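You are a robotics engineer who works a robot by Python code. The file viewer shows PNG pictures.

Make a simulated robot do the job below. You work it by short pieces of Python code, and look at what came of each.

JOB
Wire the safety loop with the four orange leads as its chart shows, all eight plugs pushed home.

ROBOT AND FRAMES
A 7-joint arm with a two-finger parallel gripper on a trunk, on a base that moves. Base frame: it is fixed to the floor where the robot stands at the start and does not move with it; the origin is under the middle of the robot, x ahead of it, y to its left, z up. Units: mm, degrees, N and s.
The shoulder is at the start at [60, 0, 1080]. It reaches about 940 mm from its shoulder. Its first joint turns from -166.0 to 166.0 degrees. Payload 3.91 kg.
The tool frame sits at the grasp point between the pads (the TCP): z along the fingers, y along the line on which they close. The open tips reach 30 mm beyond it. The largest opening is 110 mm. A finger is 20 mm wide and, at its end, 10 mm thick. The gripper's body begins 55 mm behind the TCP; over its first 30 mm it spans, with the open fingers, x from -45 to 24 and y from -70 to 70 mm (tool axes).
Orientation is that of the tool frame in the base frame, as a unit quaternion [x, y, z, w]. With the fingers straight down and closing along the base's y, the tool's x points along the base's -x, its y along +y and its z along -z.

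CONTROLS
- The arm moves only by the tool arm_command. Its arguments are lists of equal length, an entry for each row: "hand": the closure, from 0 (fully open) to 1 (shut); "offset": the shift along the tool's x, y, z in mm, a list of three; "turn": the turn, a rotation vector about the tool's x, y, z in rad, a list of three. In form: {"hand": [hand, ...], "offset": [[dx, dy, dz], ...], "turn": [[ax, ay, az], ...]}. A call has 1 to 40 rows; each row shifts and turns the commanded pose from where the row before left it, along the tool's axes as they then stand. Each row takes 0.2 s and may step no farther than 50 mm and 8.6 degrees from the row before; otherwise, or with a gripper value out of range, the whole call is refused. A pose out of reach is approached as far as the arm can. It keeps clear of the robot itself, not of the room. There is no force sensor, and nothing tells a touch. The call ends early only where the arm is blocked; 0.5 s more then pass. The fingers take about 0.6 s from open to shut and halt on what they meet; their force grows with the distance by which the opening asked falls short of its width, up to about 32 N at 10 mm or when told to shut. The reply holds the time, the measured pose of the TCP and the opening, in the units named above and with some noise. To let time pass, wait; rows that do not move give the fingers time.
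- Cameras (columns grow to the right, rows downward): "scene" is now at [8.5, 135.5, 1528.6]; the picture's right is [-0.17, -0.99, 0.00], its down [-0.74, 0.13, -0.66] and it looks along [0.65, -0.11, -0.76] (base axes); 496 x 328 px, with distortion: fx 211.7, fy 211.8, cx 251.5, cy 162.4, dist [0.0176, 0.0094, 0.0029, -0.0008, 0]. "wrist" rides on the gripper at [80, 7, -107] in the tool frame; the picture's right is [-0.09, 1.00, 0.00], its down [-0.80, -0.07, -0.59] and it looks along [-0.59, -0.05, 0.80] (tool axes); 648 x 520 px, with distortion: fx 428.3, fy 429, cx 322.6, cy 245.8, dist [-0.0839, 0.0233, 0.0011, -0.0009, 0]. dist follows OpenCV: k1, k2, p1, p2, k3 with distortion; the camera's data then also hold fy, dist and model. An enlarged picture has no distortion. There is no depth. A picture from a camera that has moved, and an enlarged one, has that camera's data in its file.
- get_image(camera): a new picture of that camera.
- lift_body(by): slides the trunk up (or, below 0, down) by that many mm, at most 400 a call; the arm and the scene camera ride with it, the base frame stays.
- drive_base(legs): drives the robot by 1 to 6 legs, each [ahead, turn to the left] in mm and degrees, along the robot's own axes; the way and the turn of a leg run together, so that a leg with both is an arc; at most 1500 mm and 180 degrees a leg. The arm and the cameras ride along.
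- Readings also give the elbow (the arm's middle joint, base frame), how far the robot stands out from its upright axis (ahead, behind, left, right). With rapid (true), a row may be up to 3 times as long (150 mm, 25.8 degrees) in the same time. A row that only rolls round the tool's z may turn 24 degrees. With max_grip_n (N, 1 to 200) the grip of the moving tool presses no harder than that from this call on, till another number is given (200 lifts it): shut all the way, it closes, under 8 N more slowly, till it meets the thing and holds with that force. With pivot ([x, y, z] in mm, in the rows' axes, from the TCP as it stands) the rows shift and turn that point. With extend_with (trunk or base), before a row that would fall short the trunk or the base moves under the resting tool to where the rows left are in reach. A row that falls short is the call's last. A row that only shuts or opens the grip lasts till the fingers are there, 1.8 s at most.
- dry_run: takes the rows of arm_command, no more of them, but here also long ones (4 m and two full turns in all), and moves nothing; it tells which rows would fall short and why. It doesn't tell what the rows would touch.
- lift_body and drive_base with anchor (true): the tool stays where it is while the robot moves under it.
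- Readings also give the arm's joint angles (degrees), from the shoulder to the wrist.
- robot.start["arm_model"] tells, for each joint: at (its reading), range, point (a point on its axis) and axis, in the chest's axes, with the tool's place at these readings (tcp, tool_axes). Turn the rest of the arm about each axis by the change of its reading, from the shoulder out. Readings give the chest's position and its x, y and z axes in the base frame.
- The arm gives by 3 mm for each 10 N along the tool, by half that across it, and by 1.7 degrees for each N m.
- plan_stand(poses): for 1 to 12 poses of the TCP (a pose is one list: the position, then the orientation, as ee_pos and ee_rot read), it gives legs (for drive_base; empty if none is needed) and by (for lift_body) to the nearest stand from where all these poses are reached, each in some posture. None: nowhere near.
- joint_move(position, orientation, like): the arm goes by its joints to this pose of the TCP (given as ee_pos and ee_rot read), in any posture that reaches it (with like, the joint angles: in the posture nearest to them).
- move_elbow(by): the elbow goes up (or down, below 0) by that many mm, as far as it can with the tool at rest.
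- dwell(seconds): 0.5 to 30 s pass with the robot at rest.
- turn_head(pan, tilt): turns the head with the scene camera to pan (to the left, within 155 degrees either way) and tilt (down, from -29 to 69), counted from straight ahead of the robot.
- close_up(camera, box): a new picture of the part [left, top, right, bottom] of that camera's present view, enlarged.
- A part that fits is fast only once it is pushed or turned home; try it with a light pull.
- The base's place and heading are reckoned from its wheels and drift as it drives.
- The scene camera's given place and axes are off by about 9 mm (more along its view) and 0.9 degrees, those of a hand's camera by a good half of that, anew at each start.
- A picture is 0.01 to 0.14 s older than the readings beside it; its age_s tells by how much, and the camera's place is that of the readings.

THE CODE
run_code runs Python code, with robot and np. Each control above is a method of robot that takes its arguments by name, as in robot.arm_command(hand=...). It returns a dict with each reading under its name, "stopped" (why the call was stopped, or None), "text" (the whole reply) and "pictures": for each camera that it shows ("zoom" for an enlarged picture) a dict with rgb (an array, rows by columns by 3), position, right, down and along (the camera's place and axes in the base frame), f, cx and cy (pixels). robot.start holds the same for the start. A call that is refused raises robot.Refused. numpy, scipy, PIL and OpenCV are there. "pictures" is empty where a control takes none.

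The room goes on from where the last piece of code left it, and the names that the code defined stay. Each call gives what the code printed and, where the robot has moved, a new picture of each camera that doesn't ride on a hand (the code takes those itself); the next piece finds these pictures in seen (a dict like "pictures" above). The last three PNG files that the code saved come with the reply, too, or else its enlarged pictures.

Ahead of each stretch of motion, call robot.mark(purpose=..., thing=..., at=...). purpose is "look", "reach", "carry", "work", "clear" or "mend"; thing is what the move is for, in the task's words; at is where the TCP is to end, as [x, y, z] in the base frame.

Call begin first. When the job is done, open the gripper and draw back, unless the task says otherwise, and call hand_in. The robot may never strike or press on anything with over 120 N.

Request:
begin()

```text
The code runs in /workdir/runs/start0.
time: 0.0
ee_pos: [363.9, -193.1, 1171.0]
ee_rot: [0.0, 1.0, 0.0, 0.0]
grip_width: 110.0
joint angles: [25.3, -2.9, -6.8, 113.2, -0.4, 69.7, -31.9]
elbow: [72.1, -11.8, 1459.5]
trunk travel left (down, up): [-525.0, 85.0]
robot x, y, heading: [1.9, 1.4, -0.2]
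stands out: [418.0, 250.0, 258.0, 262.0]
chest position: [0.8, 0.6, 1080.1]
chest axes: [[1.0, 0.0, 0.0], [0.0, 1.0, 0.0], [0.0, 0.0, 1.0]]
head pan, tilt: [-9.7, 49.1]
at 0 s; pictures: scene
```

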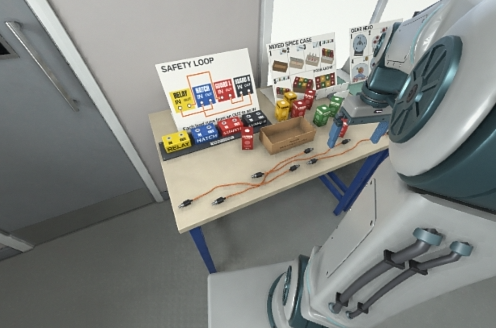

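```python
import json
print(robot.start.keys())
print(robot.start['arm_model'])
s=robot.start['pictures']['scene']
print({k:v for k,v in s.items() if k!='rgb'})
from PIL import Image
def sv(p,name,scale=1):
    im=Image.fromarray(p['rgb'])
    if scale!=1: im=im.resize((int(im.width*scale),int(im.height*scale)),Image.LANCZOS)
    im.save(name)
z1=robot.close_up(camera='scene',box=[145,40,275,130])
z2=robot.close_up(camera='scene',box=[150,100,280,170])
z3=robot.close_up(camera='scene',box=[165,125,385,225])
print(z1['text'])
for i,z in enumerate([z1,z2,z3]):
    p=z['pictures']['zoom']; print(p['rgb'].shape,{k:v for k,v in p.items() if k!='rgb'}); sv(p,f'z{i}.png')
```

```text
dict_keys(['stopped', 'text', 'time', 'ee_pos', 'ee_rot', 'grip_width', 'joint angles', 'elbow', 'trunk travel left (down, up)', 'robot x, y, heading', 'stands out', 'chest position', 'chest axes', 'head pan, tilt', 'pictures', 'arm_model'])
{'at': [25.3, -2.94, -6.75, 113.21, -0.37, 69.71, -31.91], 'range': [[-164.0, 164.0], [-84.0, 118.0], [-147.0, 147.0], [2.0, 147.0], [-164.0, 164.0], [-115.0, 115.0], [-172.0, 172.0]], 'point': [[60.0, 0.0, -159.9], [60.0, 0.0, 0.1], [54.7, 2.5, 113.9], [74.3, -11.7, 381.5], [174.5, -74.4, 378.1], [364.0, -192.4, 295.6], [364.0, -192.4, 225.6]], 'axis': [[0.0, 0.0, -1.0], [0.4273, 0.9041, 0.0], [-0.0464, 0.0219, 0.9987], [0.5305, 0.8476, 0.0061], [0.7962, -0.4959, -0.3467], [0.5287, 0.8488, 0.0001], [0.0001, 0.0, -1.0]], 'slides': [False, False, False, False, False, False, False], 'tcp': [364.0, -192.4, 90.6], 'tool_axes': [[-1.0, 0.0001, -0.0001], [0.0001, 1.0, 0.0], [0.0001, 0.0, -1.0]]}
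{'position': array([   8.5,  135.5, 1528.6]), 'right': array([-0.1689, -0.9856,  0.    ]), 'down': array([-0.7448,  0.1276, -0.655 ]), 'along': array([ 0.6456, -0.1107, -0.7556]), 'f': 211.7, 'cx': 251.5, 'cy': 162.4, 'fy': 211.8, 'dist': array([ 0.0176,  0.0094,  0.0029, -0.0008,  0.    ]), 'model': 'radial', 'age_s': 0.041}
3.61 times; it has an f, cx and cy of its own
(324, 496, 3) {'position': array([   8.5,  135.5, 1528.6]), 'right': array([-0.1689, -0.9856,  0.    ]), 'down': array([-0.7448,  0.1276, -0.655 ]), 'along': array([ 0.6456, -0.1107, -0.7556]), 'f': 765.1, 'cx': 396.9, 'cy': 441.3, 'age_s': 0.041}
(324, 496, 3) {'position': array([   8.5,  135.5, 1528.6]), 'right': array([-0.1689, -0.9856,  0.    ]), 'down': array([-0.7448,  0.1276, -0.655 ]), 'along': array([ 0.6456, -0.1107, -0.7556]), 'f': 810.6, 'cx': 386.6, 'cy': 267.2, 'age_s': 0.041}
(324, 496, 3) {'position': array([   8.5,  135.5, 1528.6]), 'right': array([-0.1689, -0.9856,  0.    ]), 'down': array([-0.7448,  0.1276, -0.655 ]), 'along': array([ 0.6456, -0.1107, -0.7556]), 'f': 479.7, 'cx': 195.2, 'cy': 133.8, 'age_s': 0.041}
at 0 s; pictures: z0.png, z1.png, z2.png
```

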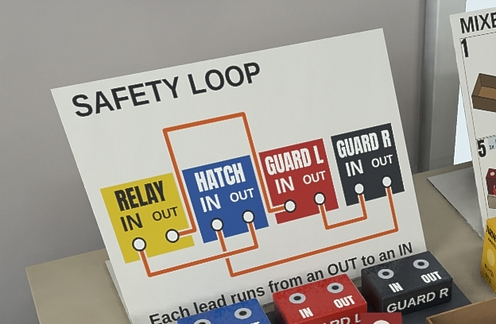

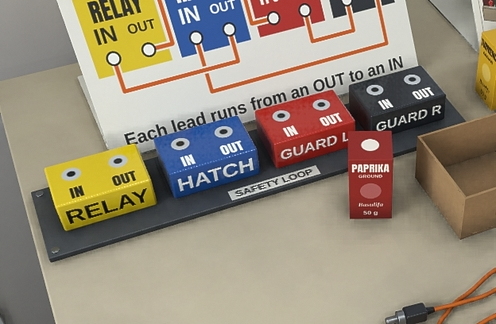

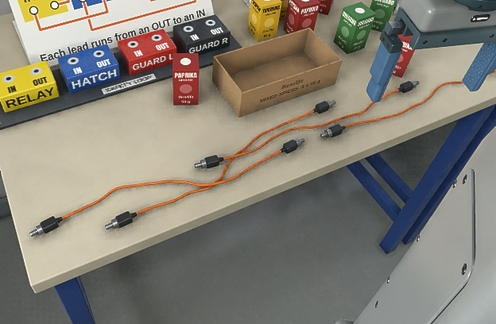

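```python
w=robot.get_image(camera='wrist')
p=w['pictures']['wrist']; print({k:v for k,v in p.items() if k!='rgb'}); sv(p,'w0.png',1.5)
z1=robot.close_up(camera='scene',box=[165,65,260,125]);sv(z1['pictures']['zoom'],'z0.png',2)
s=robot.get_image(camera='scene');sv(s['pictures']['scene'],'s0.png',2.5)
```

```text
{'position': array([ 285.3, -185. , 1277.8]), 'right': array([ 8.750e-02,  9.962e-01, -3.000e-04]), 'down': array([ 0.8014, -0.0702,  0.5939]), 'along': array([ 0.5916, -0.0522, -0.8046]), 'f': 428.3, 'cx': 322.6, 'cy': 245.8, 'fy': 429.0, 'dist': array([-0.0839,  0.0233,  0.0011, -0.0009,  0.    ]), 'model': 'radial', 'age_s': 0.026}
at 0 s; pictures: w0.png, z0.png, s0.png
```

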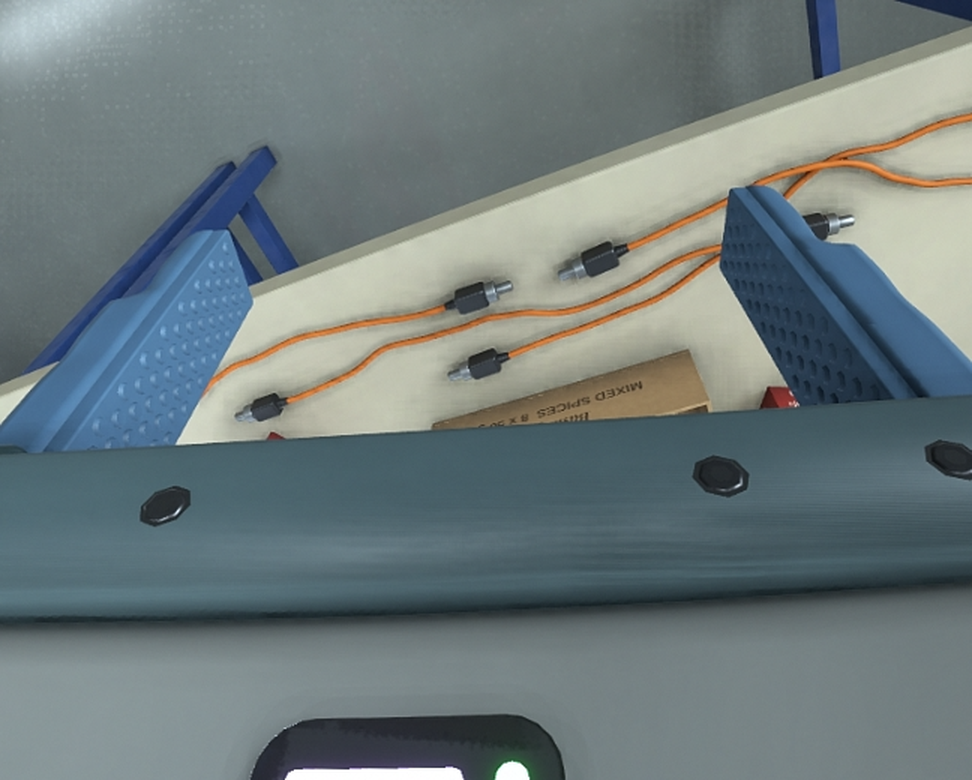

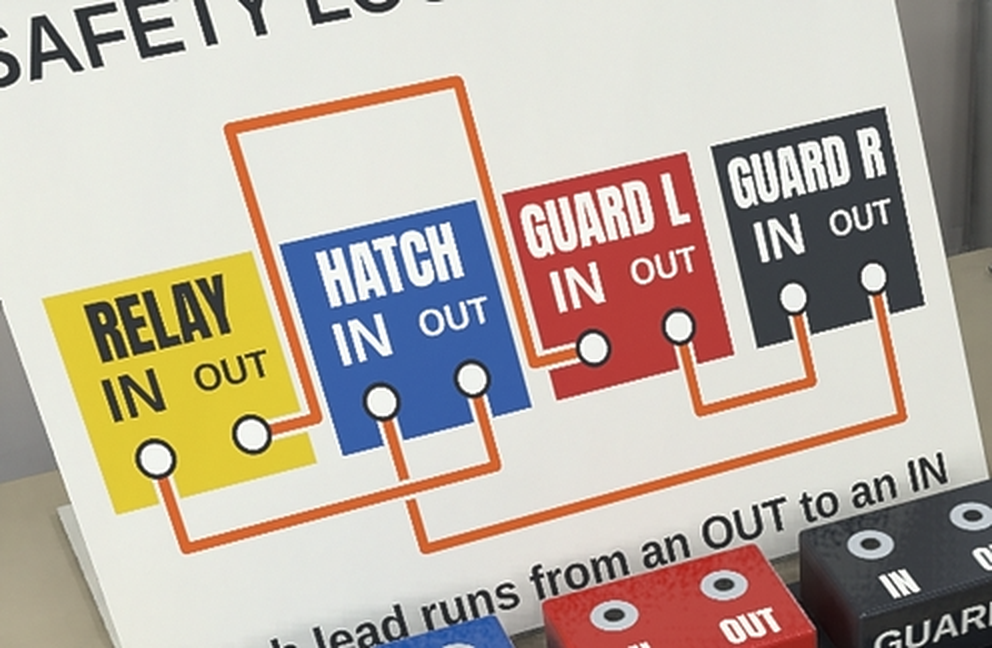

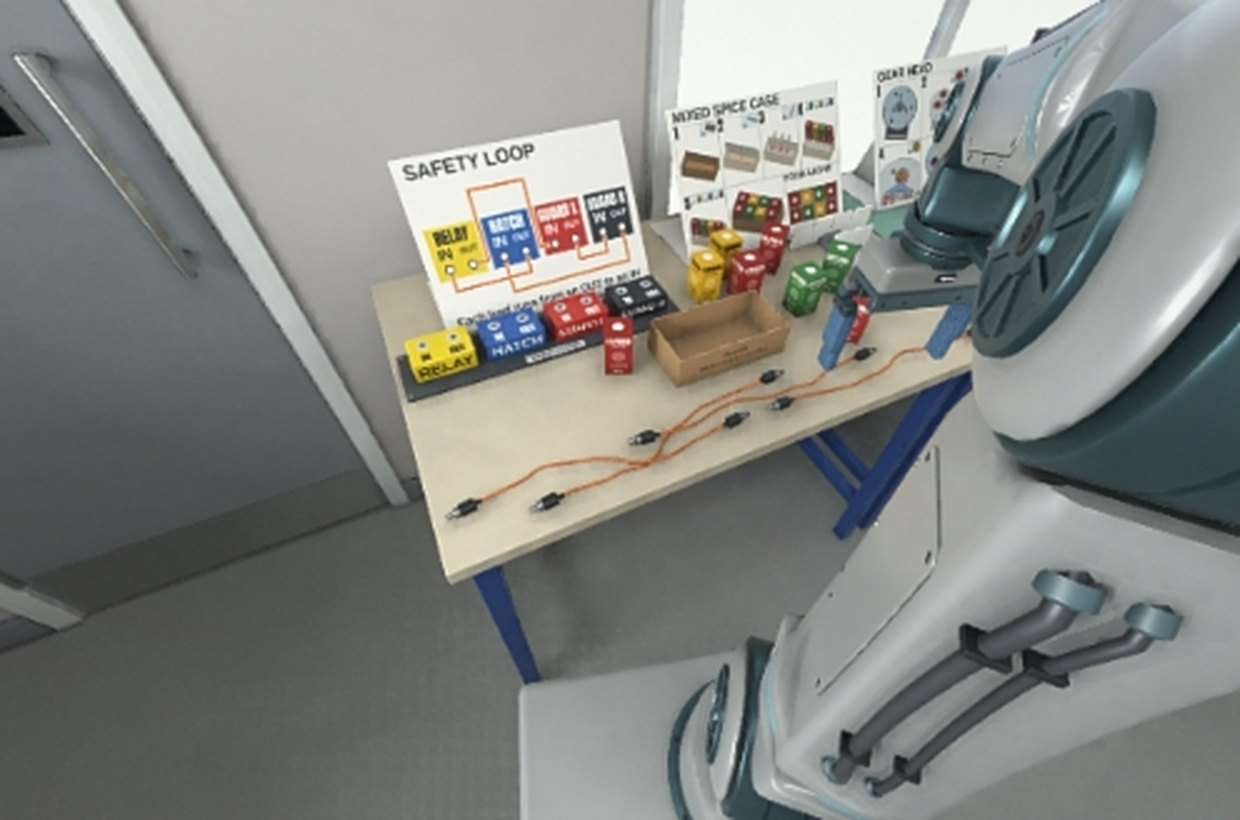

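```python
import cv2
from scipy.spatial.transform import Rotation as Rot
np.set_printoptions(precision=2,suppress=True,linewidth=160)
def Rc(p): return np.array([p['right'],p['down'],p['along']],float).T
def ray(p,u,v):
    fx=p['f'];fy=p.get('fy',fx)
    K=np.array([[fx,0,p['cx']],[0,fy,p['cy']],[0,0,1.]])
    d=np.array(p.get('dist',np.zeros(5)),float)
    n=cv2.undistortPoints(np.array([[[u,v]]],float),K,d)[0,0]
    r=Rc(p)@np.array([n[0],n[1],1.]); return np.array(p['position'],float),r/np.linalg.norm(r)
def proj(p,X):
    X=np.atleast_2d(np.array(X,float))
    c=(X-np.array(p['position']))@Rc(p)
    fx=p['f'];fy=p.get('fy',fx)
    K=np.array([[fx,0,p['cx']],[0,fy,p['cy']],[0,0,1.]])
    d=np.array(p.get('dist',np.zeros(5)),float)
    return cv2.projectPoints(c,np.zeros(3),np.zeros(3),K,d)[0][:,0]
def onz(p,u,v,z):
    o,r=ray(p,u,v); return o+r*(z-o[2])/r[2]
def tri(rays):
    A=np.zeros((3,3));b=np.zeros(3)
    for o,r in rays:
        M=np.eye(3)-np.outer(r,r);A+=M;b+=M@o
    X=np.linalg.solve(A,b)
    return X,[float(np.linalg.norm(np.cross(X-o,r))) for o,r in rays]
def zoom(cam,box,name=None,scale=2):
    p=robot.close_up(camera=cam,box=[int(b) for b in box])['pictures']['zoom']
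    if name: sv(p,name,scale)
    return p
S0=s['pictures']['scene'];W0=w['pictures']['wrist']
zA=zoom('wrist',[280,150,440,278],'a.png',1.5)
zB=zoom('scene',[245,130,365,190],'b.png',2)
zC=zoom('scene',[172,160,275,215],'c.png',2)
for z in (zA,zB,zC): print(z['rgb'].shape,z['f'],z['cx'],z['cy'])
```

```text
(520, 648, 3) 1716.8 171.5 389.1
(324, 496, 3) 878.2 26.9 172.1
(324, 496, 3) 1022.6 382.5 41.5
at 0 s; pictures: a.png, b.png, c.png
```

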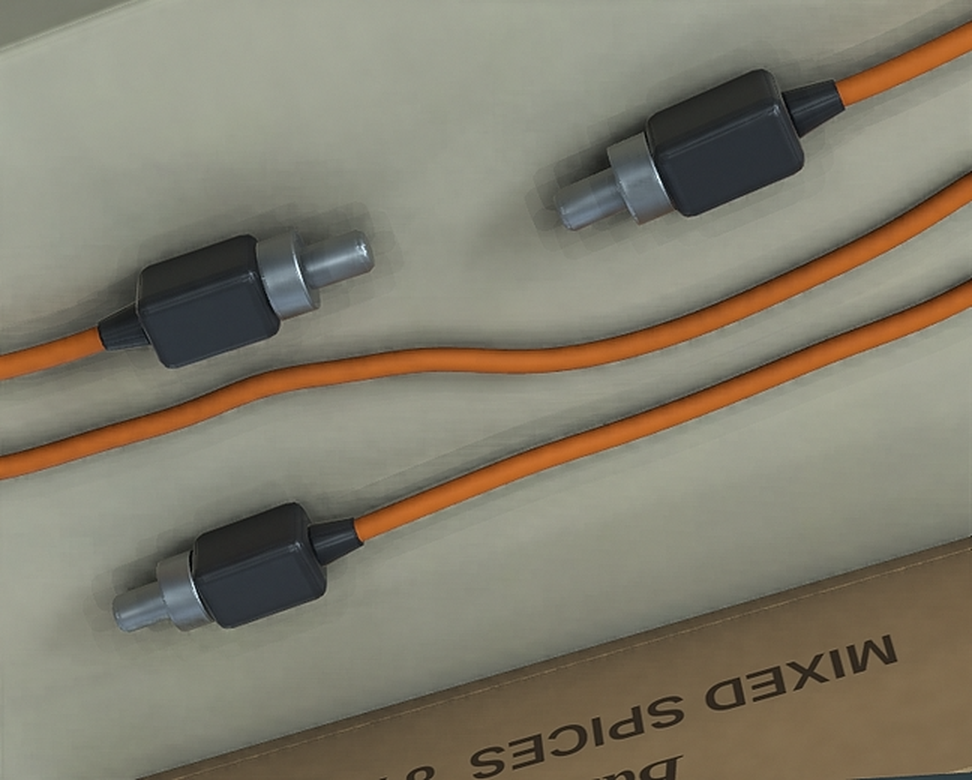

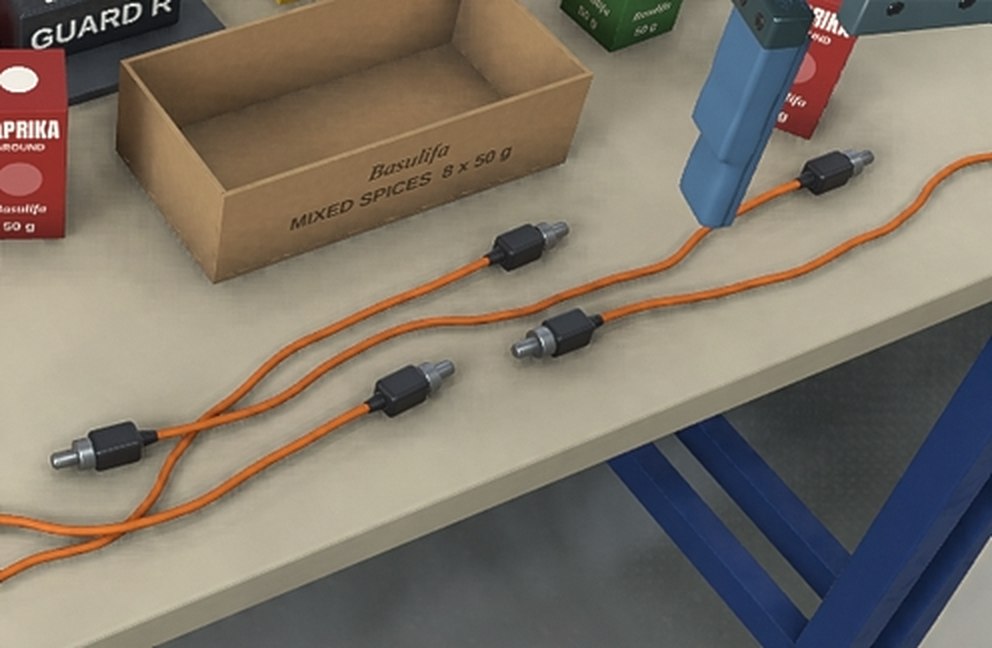

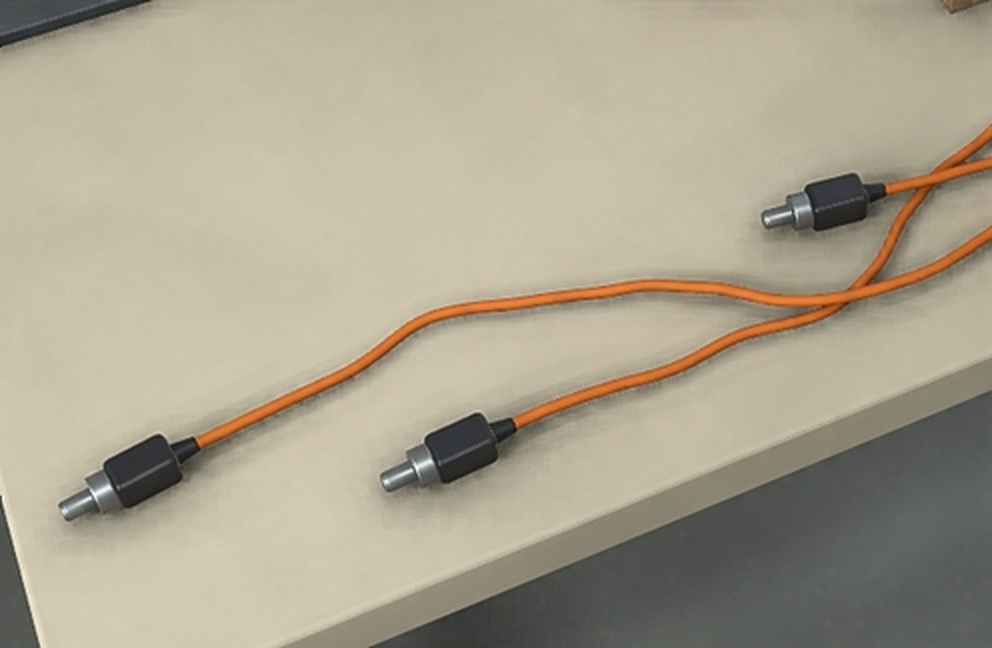

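```python
def P(z,u,v,sc): return ray(z,(u+.5)/sc-.5,(v+.5)/sc-.5)
pts={'A2tip':((562,211),(451,367)),'A2boot':((841,93),(368,406)),'D1tip':((370,250),(516,352)),'D1boot':((102,338),(603,319)),'B2tip':((117,614),(566,228)),'B2boot':((359,531),(488,260))}
T={}
for k,(a,b) in pts.items():
    X,e=tri([P(zA,*a,1.5),P(zB,*b,2)]);T[k]=X;print(k,X,e)
for k in ['A2','D1','B2']: print(np.linalg.norm(T[k+'tip']-T[k+'boot']))
zD=zoom('scene',[155,105,215,165],'a.png',2)
zE=zoom('scene',[210,100,280,155],'b.png',2)
zF=zoom('wrist',[0,130,260,338],'c.png',1.5)
```

```text
A2tip [ 510.62 -148.3   877.43] [6.507343326529291, 6.507343326529266]
A2boot [ 491.12 -100.86  880.48] [7.007841172616004, 7.007841172616072]
D1tip [ 514.85 -182.47  877.64] [6.097677641698824, 6.09767764169889]
D1boot [ 528.05 -231.98  878.22] [5.862956228113686, 5.862956228113954]
B2tip [ 594.76 -238.1   873.58] [6.131532534213626, 6.13153253421353]
B2boot [ 576.74 -188.93  876.66] [6.202701511233472, 6.202701511233516]
51.3769290087139
51.24338000818606
52.46363262610144
at 0 s; pictures: a.png, b.png, c.png
```

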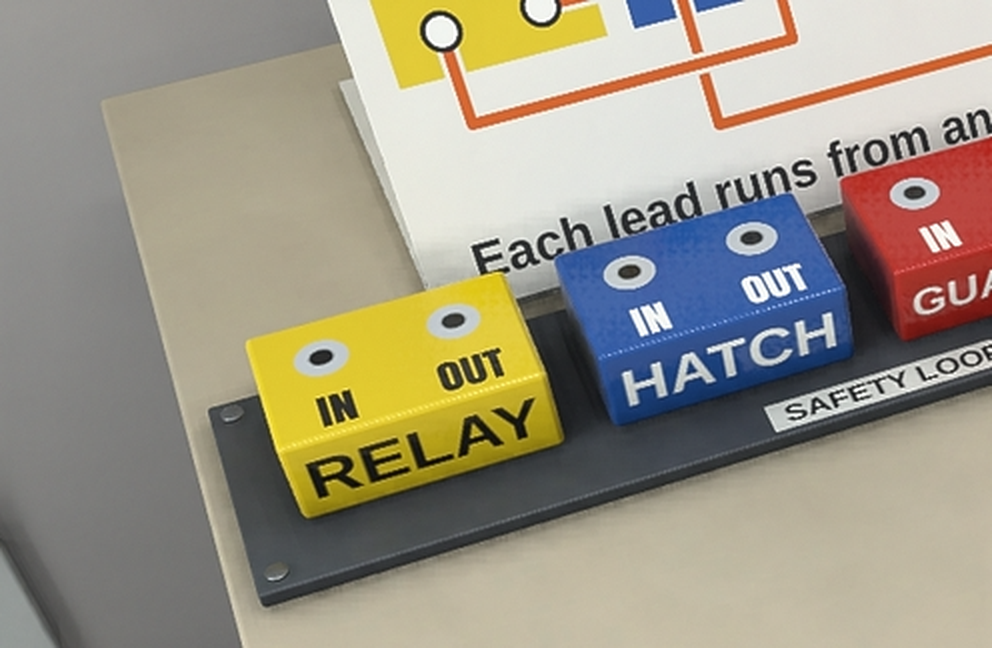

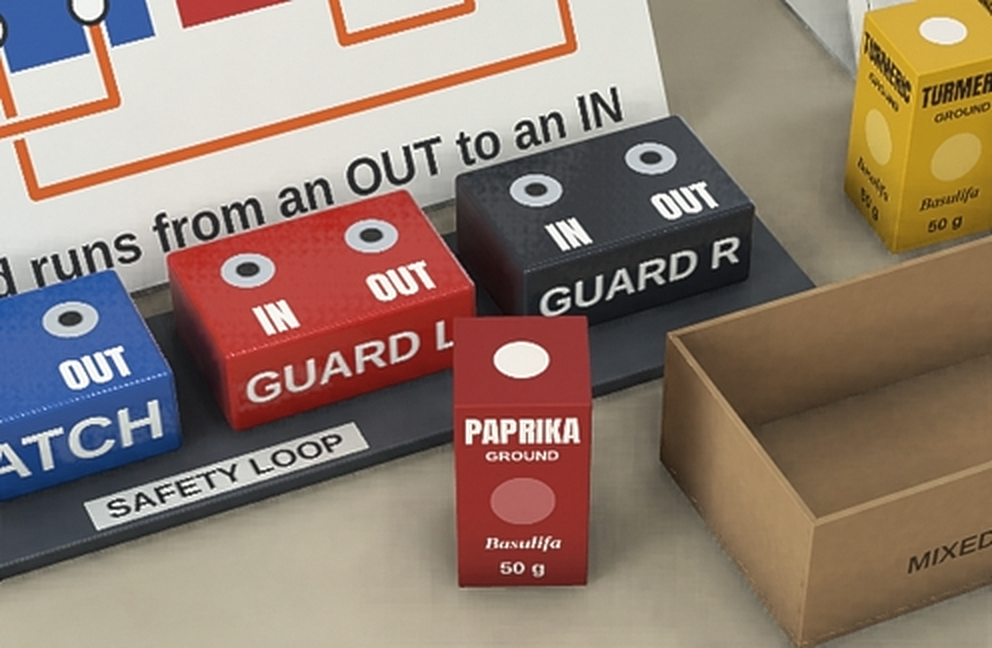

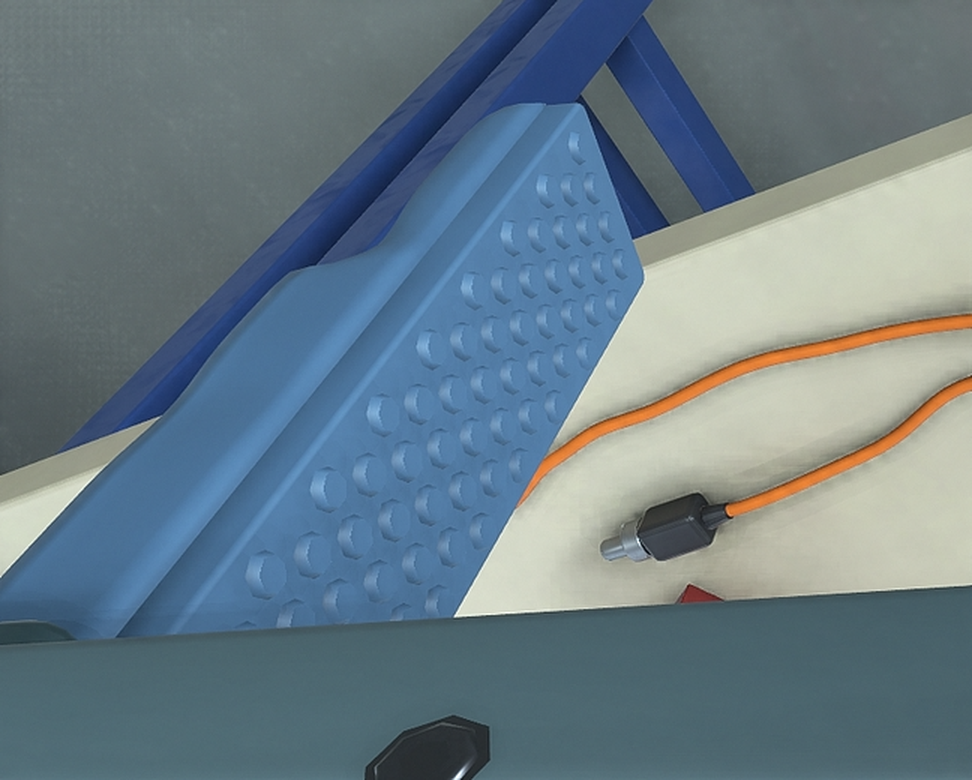

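```python
def Z(z,u,v,sc,h):
    o,r=P(z,u,v,sc); return o+r*(h-o[2])/r[2]
zt=870
print('plate corners',Z(zD,263,600,2,zt+5),Z(zD,209,408,2,zt+5),Z(zE,815,288,2,zt+5))
print('relay bottom',Z(zD,306,518,2,zt+6),Z(zD,564,440,2,zt+6))
for h in (905,910,915,920):
    print(h,'relay top',Z(zD,279,452,2,h),Z(zD,556,372,2,h),Z(zD,246,341,2,h))
h=915
sock={'RI':(zD,321,357),'RO':(zD,453,320),'HI':(zD,629,272),'HO':(zD,751,238),'LI':(zE,247,270),'LO':(zE,371,236),'GI':(zE,535,190),'GO':(zE,651,158)}
for k,(z,u,v) in sock.items(): print(k,Z(z,u,v,2,h))
print('paprika base',Z(zE,459,586,2,zt),Z(zE,587,584,2,zt))
for h in (940,950,960): print('paprika top',Z(zE,455,406,2,h),Z(zE,591,403,2,h),Z(zE,454,318,2,h))
print('box',Z(zE,800,645,2,zt),Z(zE,664,465,2,zt),Z(zB,566,162,2,zt))
for h in (920,930): print('boxtop',Z(zE,816,520,2,h),Z(zE,666,333,2,h))
print('chart bottom',Z(zD,425,288,2,zt+2),Z(zD,340,83,2,zt+2))
for k,(z,a,b) in {'A1':(zC,(63,512),(198,443)),'B1':(zC,(384,482),(514,424)),'C1':(zC,(764,219),(885,189)),'A2':(zB,(451,367),(368,406)),'B2':(zB,(566,228),(488,260)),'C2':(zB,(872,155),(801,183)),'D1':(zB,(516,352),(603,319))}.items():
    t=Z(z,*a,2,877);bb=Z(z,*b,2,877);d=t-bb
    print(k,t,bb,np.linalg.norm(d),np.degrees(np.arctan2(d[1],d[0])))
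for uv in [(449,575),(372,287),(960,360)]: print('table',Z(S0,*uv,2.5,zt))
for uv in [(389,160),(619,121)]: 
    for h in (1100,1150): print('chart top',Z(S0,*uv,2.5,h))
```

```text
plate corners [638.54 394.52 875.  ] [750.9  426.81 875.  ] [790.38 -99.68 875.  ]
relay bottom [679.03 381.73 876.  ] [706.18 282.49 876.  ]
905 relay top [687.04 384.08 905.  ] [714.83 279.64 905.  ] [754.54 403.17 905.  ]
910 relay top [681.6  382.08 910.  ] [709.17 278.49 910.  ] [748.56 401.03 910.  ]
915 relay top [676.16 380.09 915.  ] [703.51 277.33 915.  ] [742.58 398.88 915.  ]
920 relay top [670.72 378.1  920.  ] [697.84 276.17 920.  ] [736.6  396.73 920.  ]
RI [727.94 368.77 915.  ]
RO [741.43 318.48 915.  ]
HI [759.25 248.89 915.  ]
HO [772.51 198.9  915.  ]
LI [790.53 129.82 915.  ]
LO [803.45  79.83 915.  ]
GI [821.78  11.37 915.  ]
GO [834.84 -38.64 915.  ]
paprika base [650.53  67.9  870.  ] [643.57  21.18 870.  ]
paprika top [670.43  64.1  940.  ] [663.88  16.5  940.  ] [718.16  57.79 940.  ]
paprika top [659.18  65.31 950.  ] [652.74  18.52 950.  ] [706.1   59.11 950.  ]
paprika top [647.93  66.52 960.  ] [641.61  20.55 960.  ] [694.04  60.43 960.  ]
box [600.26 -49.31 870.  ] [701.78 -19.2  870.  ] [ 654.07 -258.35  870.  ]
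boxtop [612.61 -54.39 920.  ] [720.16 -22.16 920.  ]
boxtop [602.69 -51.27 930.  ] [708.47 -19.57 930.  ]
chart bottom [816.08 344.23 872.  ] [974.46 392.05 872.  ]
A1 [408.12 321.29 877.  ] [428.72 274.1  877.  ] 51.492598411745966 113.58515372770889
B1 [400.97 207.81 877.  ] [417.23 159.42 877.  ] 51.043796223374564 108.5732705598152
C1 [494.86  52.71 877.  ] [501.55   2.02 877.  ] 51.12501834658125 97.51831254736436
A2 [ 518.57 -147.42  877.  ] [ 501.88 -100.78  877.  ] 49.53934177899662 -70.30948649736365
B2 [ 599.52 -236.31  877.  ] [ 584.32 -188.69  877.  ] 49.980800028224834 -72.29088574967315
C2 [ 624.47 -419.51  877.  ] [ 610.49 -371.93  877.  ] 49.58988075927539 -73.62657634491447
D1 [ 522.43 -181.79  877.  ] [ 535.83 -231.75  877.  ] 51.73294356558312 105.00425344529009
table [329.01 315.75 870.  ]
table [978.99 501.04 870.  ]
table [ 581.66 -557.29  870.  ]
chart top [1021.2   395.97 1100.  ]
chart top [ 903.06  365.58 1150.  ]
chart top [1126.76  -35.06 1100.  ]
chart top [ 996.31  -15.17 1150.  ]
at 0 s; pictures: none, as the robot has not moved
```

```python
def pose_of(r): return np.array(r['ee_pos'],float),Rot.from_quat(r['ee_rot']).as_matrix()
print(w.keys()); print(w['text'])
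p0,R0=pose_of(robot.start)
print(R0.T@(W0['position']-p0), R0.T@Rc(W0))
def overlay(p,pts,name,scale=1.5,lines=()):
    im=np.array(Image.fromarray(p['rgb']).resize((int(p['rgb'].shape[1]*scale),int(p['rgb'].shape[0]*scale)),Image.LANCZOS))
    if len(pts):
      for uv in proj(p,pts):
        q=(uv+.5)*scale-.5
        if np.all(np.abs(q)<5000): cv2.drawMarker(im,(int(round(q[0])),int(round(q[1]))),(255,0,255),cv2.MARKER_CROSS,9,1)
    for L in lines:
        q=((proj(p,L)+.5)*scale-.5)
        if np.all(np.abs(q)<8000): cv2.polylines(im,[np.round(q*16).astype(np.int32)],False,(0,255,0),1,cv2.LINE_AA,4)
    Image.fromarray(im).save(name)
zL=zoom('wrist',[90,130,230,242]);zR=zoom('wrist',[440,105,580,217])
for z,sg,n in ((zL,-1,'a.png'),(zR,1,'b.png')):
    pts=np.array([[10,sg*55,-20],[10,sg*55,30],[-10,sg*55,30],[-10,sg*55,-20]])
    overlay(z,[],n,1.5,[p0+pts@R0.T])
zoom('scene',[320,50,420,160],'c.png',2)
```

```text
dict_keys(['stopped', 'text', 'taken', 'pictures'])
taken
[  78.6    8.1 -106.8] [[-0.09 -0.8  -0.59]
 [ 1.   -0.07 -0.05]
 [ 0.   -0.59  0.8 ]]
at 0 s; pictures: a.png, b.png, c.png
```

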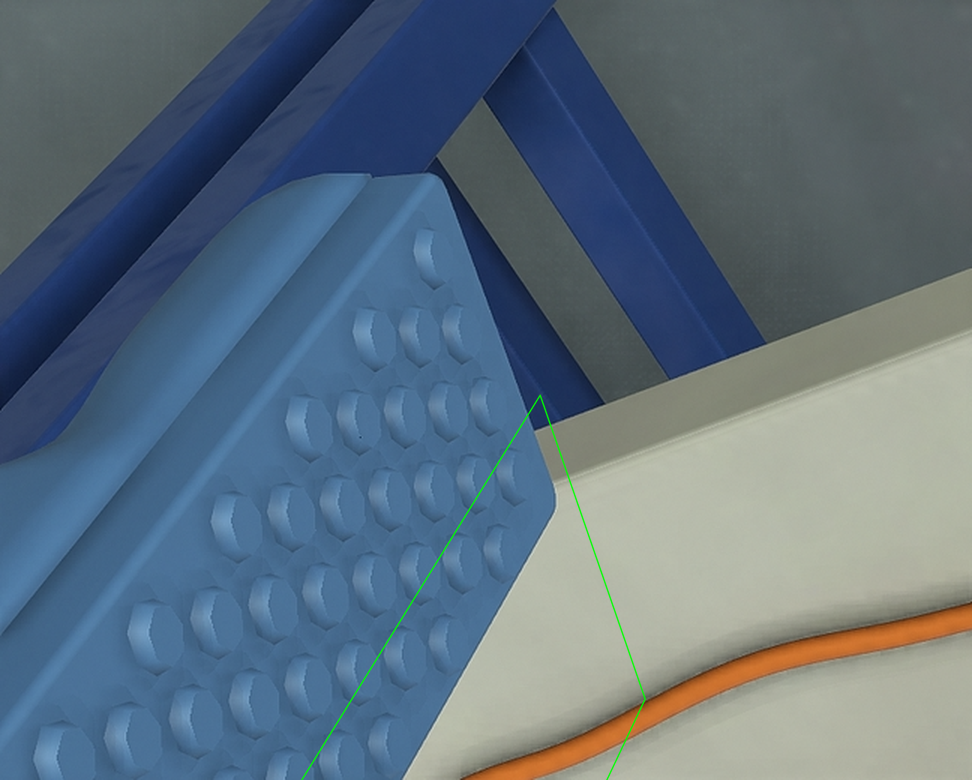

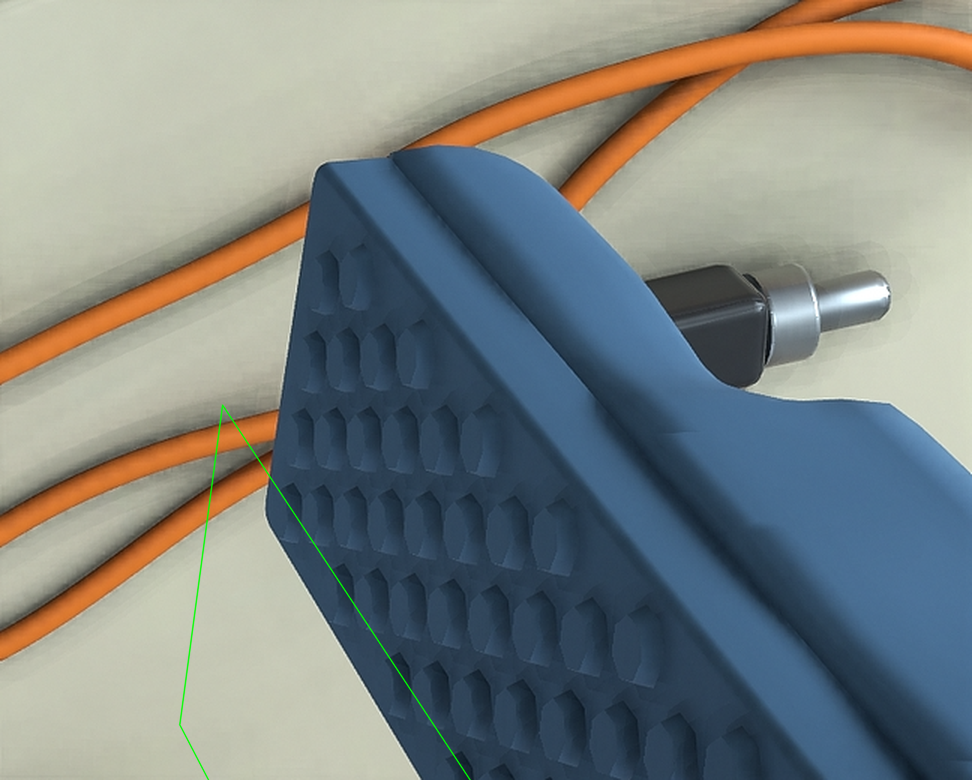

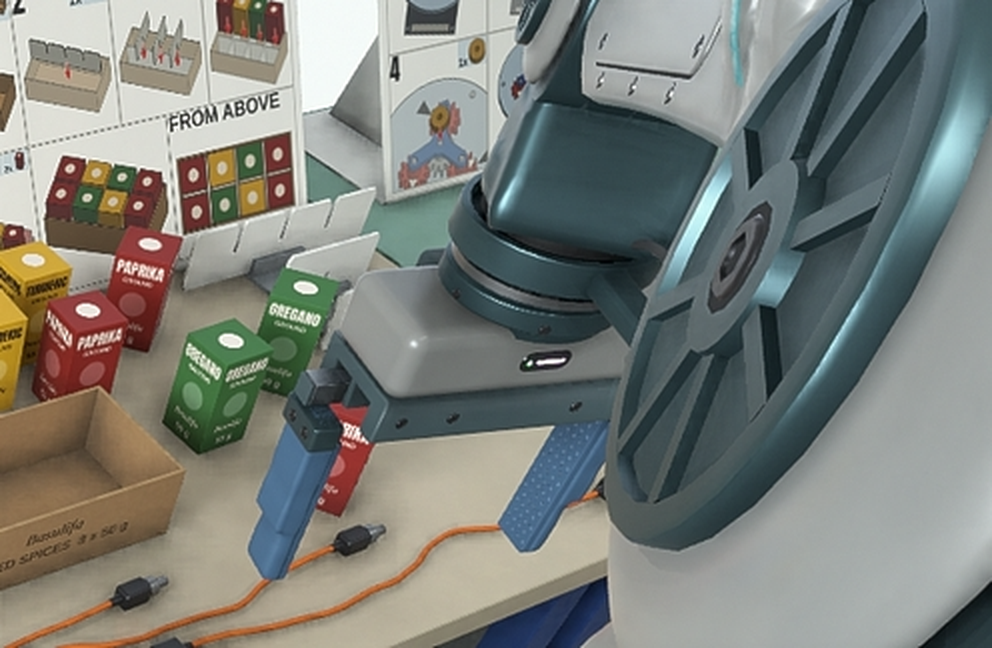

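```python
def tool_ray(z,u,v,sc,p=p0,R=R0):
    o,r=P(z,u,v,sc); return R.T@(o-p),R.T@r
for z,sg,uvs in ((zL,-1,[(440,172),(558,505),(405,778),(0,745)]),(zR,1,[(317,163),(265,520),(418,778),(810,778)])):
    for uv in uvs:
        o,r=tool_ray(z,*uv,1.5); print(sg,uv,o+r*(sg*55-o[1])/r[1])
zG=zoom('scene',[320,105,400,158])
L=[p0+np.array([[10,sg*55,-20],[10,sg*55,30],[-10,sg*55,30],[-10,sg*55,-20]])@R0.T for sg in (1,-1)]
overlay(zG,[],'a.png',2,L)
L=[p0+np.array([[10,sg*55,-20],[10,sg*55,30],[-10,sg*55,30],[-10,sg*55,-20]])@R0.T for sg in (1,-1)]+[p0+np.array([[24,-70,-55],[24,70,-55]])@R0.T]
overlay(W0,[],'b.png',1.5,L)
for i in range(4):
    q=robot.get_image(camera='wrist')['pictures']['wrist'];print(q['position'],q['along']*1000,q['right']*1000)
```

```text
-1 (440, 172) [ 24.05 -55.    27.53]
-1 (558, 505) [  4.47 -55.    27.68]
-1 (405, 778) [  4.29 -55.     2.58]
-1 (0, 745) [ 23.79 -55.   -22.1 ]
1 (317, 163) [26.47 55.   21.42]
1 (265, 520) [ 7.66 55.   21.33]
1 (418, 778) [ 6.9  55.   -1.92]
1 (810, 778) [ 25.23  55.   -30.35]
[ 285.3 -185.  1277.8] [ 591.6  -52.2 -804.6] [ 87.5 996.2  -0.3]
[ 285.3 -185.  1277.8] [ 591.6  -52.2 -804.6] [ 87.5 996.2  -0.3]
[ 285.3 -185.  1277.8] [ 591.6  -52.2 -804.6] [ 87.5 996.2  -0.3]
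[ 285.3 -185.  1277.8] [ 591.6  -52.2 -804.6] [ 87.5 996.2  -0.3]
at 0 s; pictures: a.png, b.png
```

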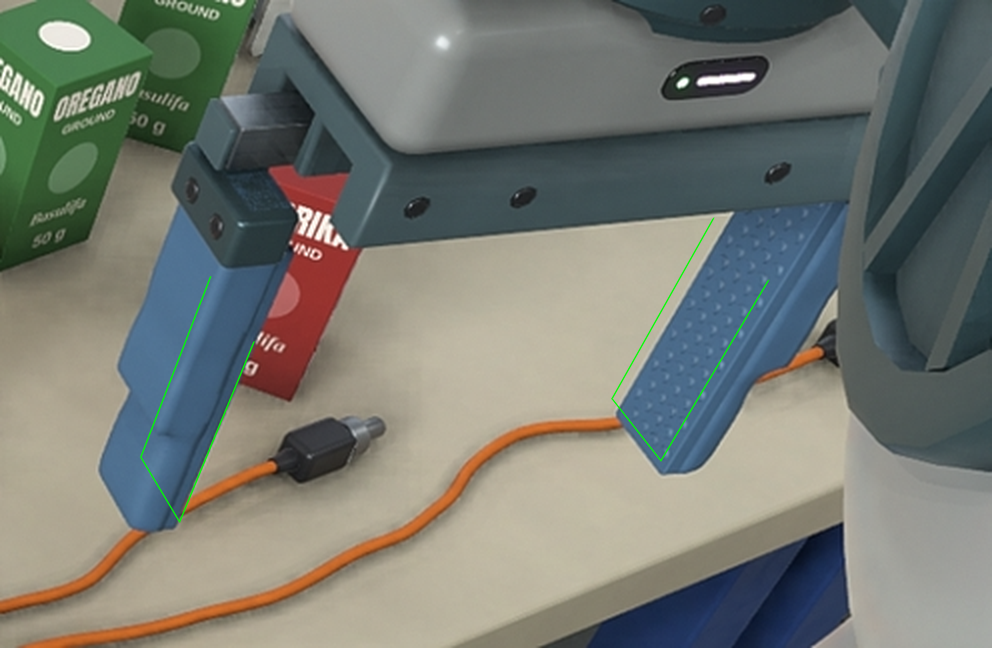

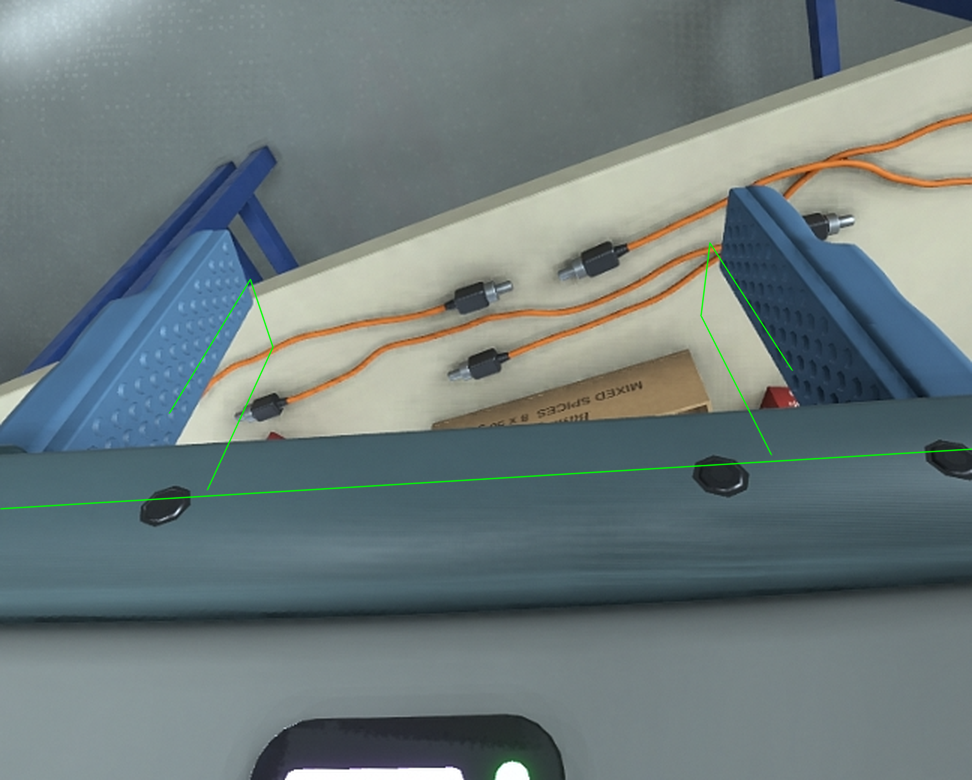

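```python
from scipy.optimize import least_squares
def meta(p): return {k:(np.array(v,float) if k in('position','right','down','along','dist') else v) for k,v in p.items() if k!='rgb'}
def orth(M):
    U,_,Vt=np.linalg.svd(M);return U@Vt
CAL={'wrist':np.zeros(6),'scene':np.zeros(6)}
def corr(p,cam,d=None):
    d=CAL[cam] if d is None else d
    q=dict(p);R=orth(Rc(p));q['position']=np.array(p['position'])+R@d[:3]
    R2=R@Rot.from_rotvec(np.radians(d[3:])).as_matrix()
    q['right'],q['down'],q['along']=R2.T;return q
MOUNT_p=np.array([79.7,6.9,-107.0]);MOUNT_R=orth(R0.T@Rc(W0))
def tool_from(p):
    R=orth(Rc(p))@MOUNT_R.T; return np.array(p['position'])-R@MOUNT_p,R
def px(u,v,sc): return np.array([(u+.5)/sc-.5,(v+.5)/sc-.5])
OBS=[] # cam, meta, id, uv, sigma(px)
def ob(cam,p,i,u,v,sc=1,sig=1.): OBS.append((cam,meta(p),i,px(u,v,sc),sig))
for k,(a,b) in pts0.items() if 'pts0' in globals() else {'A2tip':((562,211),(451,367)),'A2boot':((841,93),(368,406)),'D1tip':((370,250),(516,352)),'D1boot':((102,338),(603,319)),'B2tip':((117,614),(566,228)),'B2boot':((359,531),(488,260))}.items():
    ob('wrist',zA,k,*a,1.5,2);ob('scene',zB,k,*b,2,1)
pT,RT=tool_from(W0)
FIX=[]
for z,sg,uvs in ((zL,-1,[(440,172),(558,505)]),(zR,1,[(317,163),(265,520)])):
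    for uv,x in zip(uvs,(10,-10)): FIX.append(('wrist',meta(z),pT+RT@np.array([x,sg*55,30]),px(*uv,1.5),6))
FIX.append(('scene',meta(zG),pT+RT@np.array([10,-55,30]),px(664,474,2),2))
FIX.append(('scene',meta(zG),pT+RT@np.array([-10,-55,30]),px(616,415,2),2))
ZP={k:'zax' for k in T}
def BA(verbose=True):
    ids=sorted({o[2] for o in OBS})
    X0=[]
    for i in ids:
        rs=[ray(corr(o[1],o[0]),*o[3]) for o in OBS if o[2]==i]
        X0.append(tri(rs)[0] if len(rs)>1 else rs[0][0]+rs[0][1]*(880-rs[0][0][2])/rs[0][1][2])
    gs=sorted(set(ZP.values()))
    x0=np.r_[CAL['wrist'],CAL['scene'],[880.]*len(gs),np.ravel(X0)]
    def res(x):
        d={'wrist':x[:6],'scene':x[6:12]};G=dict(zip(gs,x[12:12+len(gs)]));X=dict(zip(ids,x[12+len(gs):].reshape(-1,3)))
        r=[]
        for cam,m,i,uv,sg in OBS: r+=list((proj(corr(m,cam,d[cam]),X[i])[0]-uv)/sg)
        for cam,m,Xf,uv,sg in FIX: r+=list((proj(corr(m,cam,d[cam]),Xf)[0]-uv)/sg)
        r+=list(x[:6]/[6,6,12,.6,.6,.6])+list(x[6:12]/[8,8,14,.9,.9,.9])
        r+=[(X[i][2]-G[ZP[i]])/0.7 for i in ids if i in ZP]
        return np.array(r)
    s=least_squares(res,x0,loss='soft_l1',f_scale=2);x=s.x
    CAL['wrist'],CAL['scene']=x[:6],x[6:12]
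    X=dict(zip(ids,x[12+len(gs):].reshape(-1,3)))
    if verbose:
        cov=np.linalg.inv(s.jac.T@s.jac);sd=np.sqrt(np.diag(cov))
        print('wrist',x[:6],sd[:6]);print('scene',x[6:12],sd[6:12]);print(dict(zip(gs,x[12:12+len(gs)])),sd[12:12+len(gs)])
        r=res(x);print('rms',np.sqrt(np.mean(r**2)),'max',np.abs(r).max())
        for n,o in enumerate(OBS):
            if np.abs(r[2*n:2*n+2]).max()>2: print(' out',o[0],o[2],r[2*n:2*n+2])
        print('fix',r[2*len(OBS):2*len(OBS)+2*len(FIX)])
    return X
X=BA()
for k,v in X.items(): print(k,v)
```

```text
wrist [ 1.11  8.41 13.58 -0.68  0.1   0.01] [1.45 1.31 0.63 0.5  0.48 0.24]
scene [-0.83 -1.52  1.01 -0.23 -0.02 -0.82] [ 6.01  4.92 11.05  0.45  0.44  0.44]
{'zax': np.float64(869.667803180831)} [9.74]
rms 0.42065798132969184 max 1.4015370647961258
fix [-0.11 -0.59  0.43  0.83  0.08 -0.56 -0.38  0.47 -0.03  0.41  0.   -0.58]
A2boot [ 507.24 -102.43  869.74]
A2tip [ 525.91 -150.23  869.56]
B2boot [ 592.36 -190.49  869.7 ]
B2tip [ 608.55 -239.24  869.61]
D1boot [ 544.66 -234.6   869.74]
D1tip [ 530.64 -184.62  869.65]
at 0 s; pictures: none, as the robot has not moved
```

```python
from scipy.interpolate import CubicSpline,PchipInterpolator
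from scipy.spatial.transform import RotationSpline,Slerp
EZ=np.array([0,0,1.])
def hv(a): a=np.radians(a);return np.array([np.cos(a),np.sin(a),0])
def Rpick(head,phi):
    f=hv(head);c,s_=np.cos(np.radians(phi)),np.sin(np.radians(phi))
    z=c*f-s_*EZ;x=s_*f+c*EZ;return np.c_[x,np.cross(z,x),z]
def Rins(head,phi): return Rpick(head,phi+90)
TH=14.6
def tb(X): X=np.array(X,float);return np.array([X@hv(TH),X@hv(TH+90),X[2]])
def bt(d,l,z): return d*hv(TH)+l*hv(TH+90)+z*EZ
CMD={'p':pT.copy(),'R':np.diag([-1.,1,-1]),'h':0.}
LOG=[]
def plan(wps,step=35,ang=7.5,hand=None,minrows=2,ease=0.35):
    # wps: list of (p,R); smooth path from the commanded pose
    ps=[CMD['p']]+[np.array(w_[0],float) for w_ in wps];Rs=[CMD['R']]+[w_[1] if w_[1] is not None else None for w_ in wps]
    for i in range(1,len(Rs)):
        if Rs[i] is None: Rs[i]=Rs[i-1]
    rr=Rot.from_matrix(np.array(Rs))
    seg=[max(np.linalg.norm(ps[i+1]-ps[i])/step,np.degrees((rr[i].inv()*rr[i+1]).magnitude())/ang,1e-3) for i in range(len(ps)-1)]
    t=np.r_[0,np.cumsum(seg)]
    fp=PchipInterpolator(t,np.array(ps)) if len(ps)>2 else (lambda u:ps[0]+np.outer(u/t[-1],ps[1]-ps[0]))
    fr=Slerp(t,rr)
    n=max(minrows,int(np.ceil(t[-1])))
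    while True:
        u=np.linspace(0,1,n+1);u=(1-ease)*u+ease*(3*u**2-2*u**3);u=np.clip(u*t[-1],0,t[-1])
        Pp=fp(u);RR=fr(u)
        dp=np.linalg.norm(np.diff(Pp,axis=0),axis=1);da=np.degrees((RR[:-1].inv()*RR[1:]).magnitude())
        if dp.max()<=min(49,step*1.25) and da.max()<=min(8.5,ang*1.25): break
        n+=1
    M=RR.as_matrix()
    off=[(M[i].T@(Pp[i+1]-Pp[i])).tolist() for i in range(n)]
    tr=(RR[:-1].inv()*RR[1:]).as_rotvec().tolist()
    h=[CMD['h']]*n if hand is None else list(np.linspace(CMD['h'],hand,n+1)[1:])
    return dict(hand=[float(x) for x in h],offset=off,turn=tr),Pp,M
def report(r):
    p,R=pose_of(r)
    print('t',r['time'],'stopped',r['stopped'],'pos',p,'err',p-CMD['p'],'rot err',np.degrees(Rot.from_matrix(R@CMD['R'].T).as_rotvec()),'w',r['grip_width'],'J',r['joint angles'],'chest z',r['chest position'][2],'elbow',r['elbow'])
def go(wps,extra=None,**kw):
    rows,Pp,M=plan(wps,**kw)
    n=len(rows['hand'])
    for a in range(0,n,40):
        r=robot.arm_command(**{k:v[a:a+40] for k,v in rows.items()},**(extra or {}))
        if r['stopped']: break
    CMD['p'],CMD['R'],CMD['h']=Pp[-1],M[-1],rows['hand'][-1]
    LOG.append((r['ee_pos'],r['ee_rot'],CMD['p'].copy(),CMD['R'].copy()))
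    globals()['LAST']=r;report(r)
    if r['stopped']: print(r['text'])
    return r
def dry(wps,**kw):
    rows,Pp,M=plan(wps,**kw);print(len(rows['hand']),'rows')
    if len(rows['hand'])>40:
        n=len(Pp)-1;idx=np.unique(np.round(np.linspace(0,n,41)).astype(int));Pp=Pp[idx];M=M[idx]
        rows=dict(hand=[0.]*(len(idx)-1),offset=[(M[i].T@(Pp[i+1]-Pp[i])).tolist() for i in range(len(idx)-1)],turn=[Rot.from_matrix(M[i].T@M[i+1]).as_rotvec().tolist() for i in range(len(idx)-1)])
    r=robot.dry_run(**rows);print(r['text']);return r
AM=robot.start['arm_model']
def FK(q,chest=np.array([0,0,1080.])):
    R=np.eye(3);t=np.zeros(3);pts=[]
    for i in range(7):
        a=np.array(AM['axis'][i]);c=np.array(AM['point'][i]);pts.append(R@c+t+chest)
        Ri=Rot.from_rotvec(a/np.linalg.norm(a)*np.radians(q[i]-AM['at'][i])).as_matrix()
        t=t+R@(c-Ri@c);R=R@Ri
    return R@np.array(AM['tcp'])+t+chest,R@np.array(AM['tool_axes']).T,np.array(pts)
def simq(Pp,M,q0,chest=1080.):
    q=np.array(q0,float);out=[];lo,hi=np.array(AM['range']).T
    for p,R in zip(Pp,M):
        qp=q.copy()
        def f(x):
            a,b,_=FK(x,np.array([0,0,chest]));return np.r_[a-p,300*Rot.from_matrix(b@R.T).as_rotvec(),0.02*(x-qp)]
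        s=least_squares(f,np.clip(q,lo+1e-3,hi-1e-3),bounds=(lo,hi));q=s.x;out.append(np.r_[q,np.linalg.norm(s.fun[:6])])
    return np.array(out)
PHI=38
tipA=X['A2tip'];fA=tipA-X['A2boot'];hA=np.degrees(np.arctan2(fA[1],fA[0]));print(hA)
def grasp_pose(tip,head,phi=PHI,back=32,clear=2.5,zt=None):
    R=Rpick(head,phi);corner=np.array(tip)-back*hv(head);corner[2]=(tip[2]-8 if zt is None else zt)+clear
    return corner+10*R[:,0]-30*R[:,2],R
pg,Rg=grasp_pose(tipA,hA);print(pg)
pre=pg+np.array([0,0,75])-20*hv(hA)
midR=Rpick(hA-45,65)
wps=[(pre+np.array([-40,-10,100]),midR),(pre,Rg),(pg,Rg)]
dry(wps)
rows,Pp,M=plan(wps);print(simq(Pp,M,robot.start['joint angles'])[::3])
```

```text
-68.66974419378157
[ 507.91 -104.14  890.41]
20 rows
every row is in reach
[[ 25.21  -2.86  -6.7  113.09  -0.36  69.75 -31.78   0.  ]
 [ 20.59   0.67  -2.03 113.16  -5.9   69.05 -35.7    0.  ]
 [ 15.2    6.24   2.97 112.75 -13.71  68.04 -41.37   0.  ]
 [ 10.35  12.97   6.96 112.47 -23.7   66.21 -49.21   0.  ]
 [  4.41  17.95   8.23 116.57 -41.27  60.04 -49.55   0.  ]
 [ -2.29  23.03   6.54 123.72 -65.6   54.15 -39.95   0.  ]
 [ -5.63  31.84   3.93 127.79 -86.61  52.46 -26.05   0.  ]]
at 0 s; pictures: scene
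```

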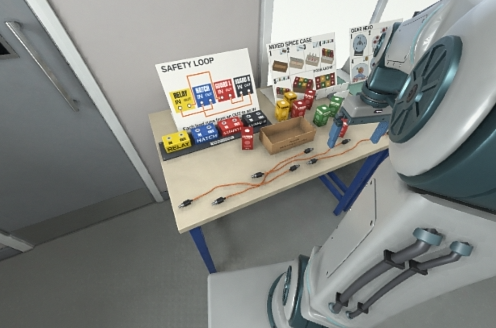

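```python
robot.mark(purpose='reach',thing='first orange lead, right plug',at=pg.tolist())
r=go([wps[0]],hand=0.4)
W1=robot.get_image(camera='wrist')['pictures']['wrist'];sv(W1,'a.png',1.5)
p,R=pose_of(r);print(R.T@(W1['position']-p),np.degrees(Rot.from_matrix(R.T@orth(Rc(W1))@MOUNT_R.T).as_rotvec()), tool_from(W1)[0]-CMD['p'],np.degrees(Rot.from_matrix(tool_from(W1)[1]@CMD['R'].T).as_rotvec()))
print(r['text'])
```

```text
t 2.5 stopped None pos [ 460.5  -96.5 1066.3] err [-0.13 -0.99  0.89] rot err [ 0.19 -0.13  0.28] w 65.7 J [8.7, 15.2, 7.5, 112.8, -27.6, 64.8, -53.0] chest z 1080.1 elbow [195.1, -17.1, 1438.9]
[  77.08    7.81 -106.62] [ 0.06 -0.15  0.23] [ 0.44  1.52 -0.46] [ 0.27 -0.33  0.1 ]
time: 2.5
ee_pos: [460.5, -96.5, 1066.3]
ee_rot: [-0.536, 0.816, -0.118, -0.179]
grip_width: 65.7
joint angles: [8.7, 15.2, 7.5, 112.8, -27.6, 64.8, -53.0]
elbow: [195.1, -17.1, 1438.9]
joints allow a turn about the tool's z of: [320.0, -120.0]
trunk travel left (down, up): [-525.0, 85.0]
robot x, y, heading: [1.9, 1.4, -0.2]
stands out: [548.0, 250.0, 258.0, 258.0]
chest position: [0.7, 0.6, 1080.1]
chest axes: [[1.0, 0.0, 0.0001], [0.0, 1.0, 0.0], [-0.0001, 0.0, 1.0]]
head pan, tilt: [-9.7, 49.1]
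at 2 s; pictures: scene, a.png
```

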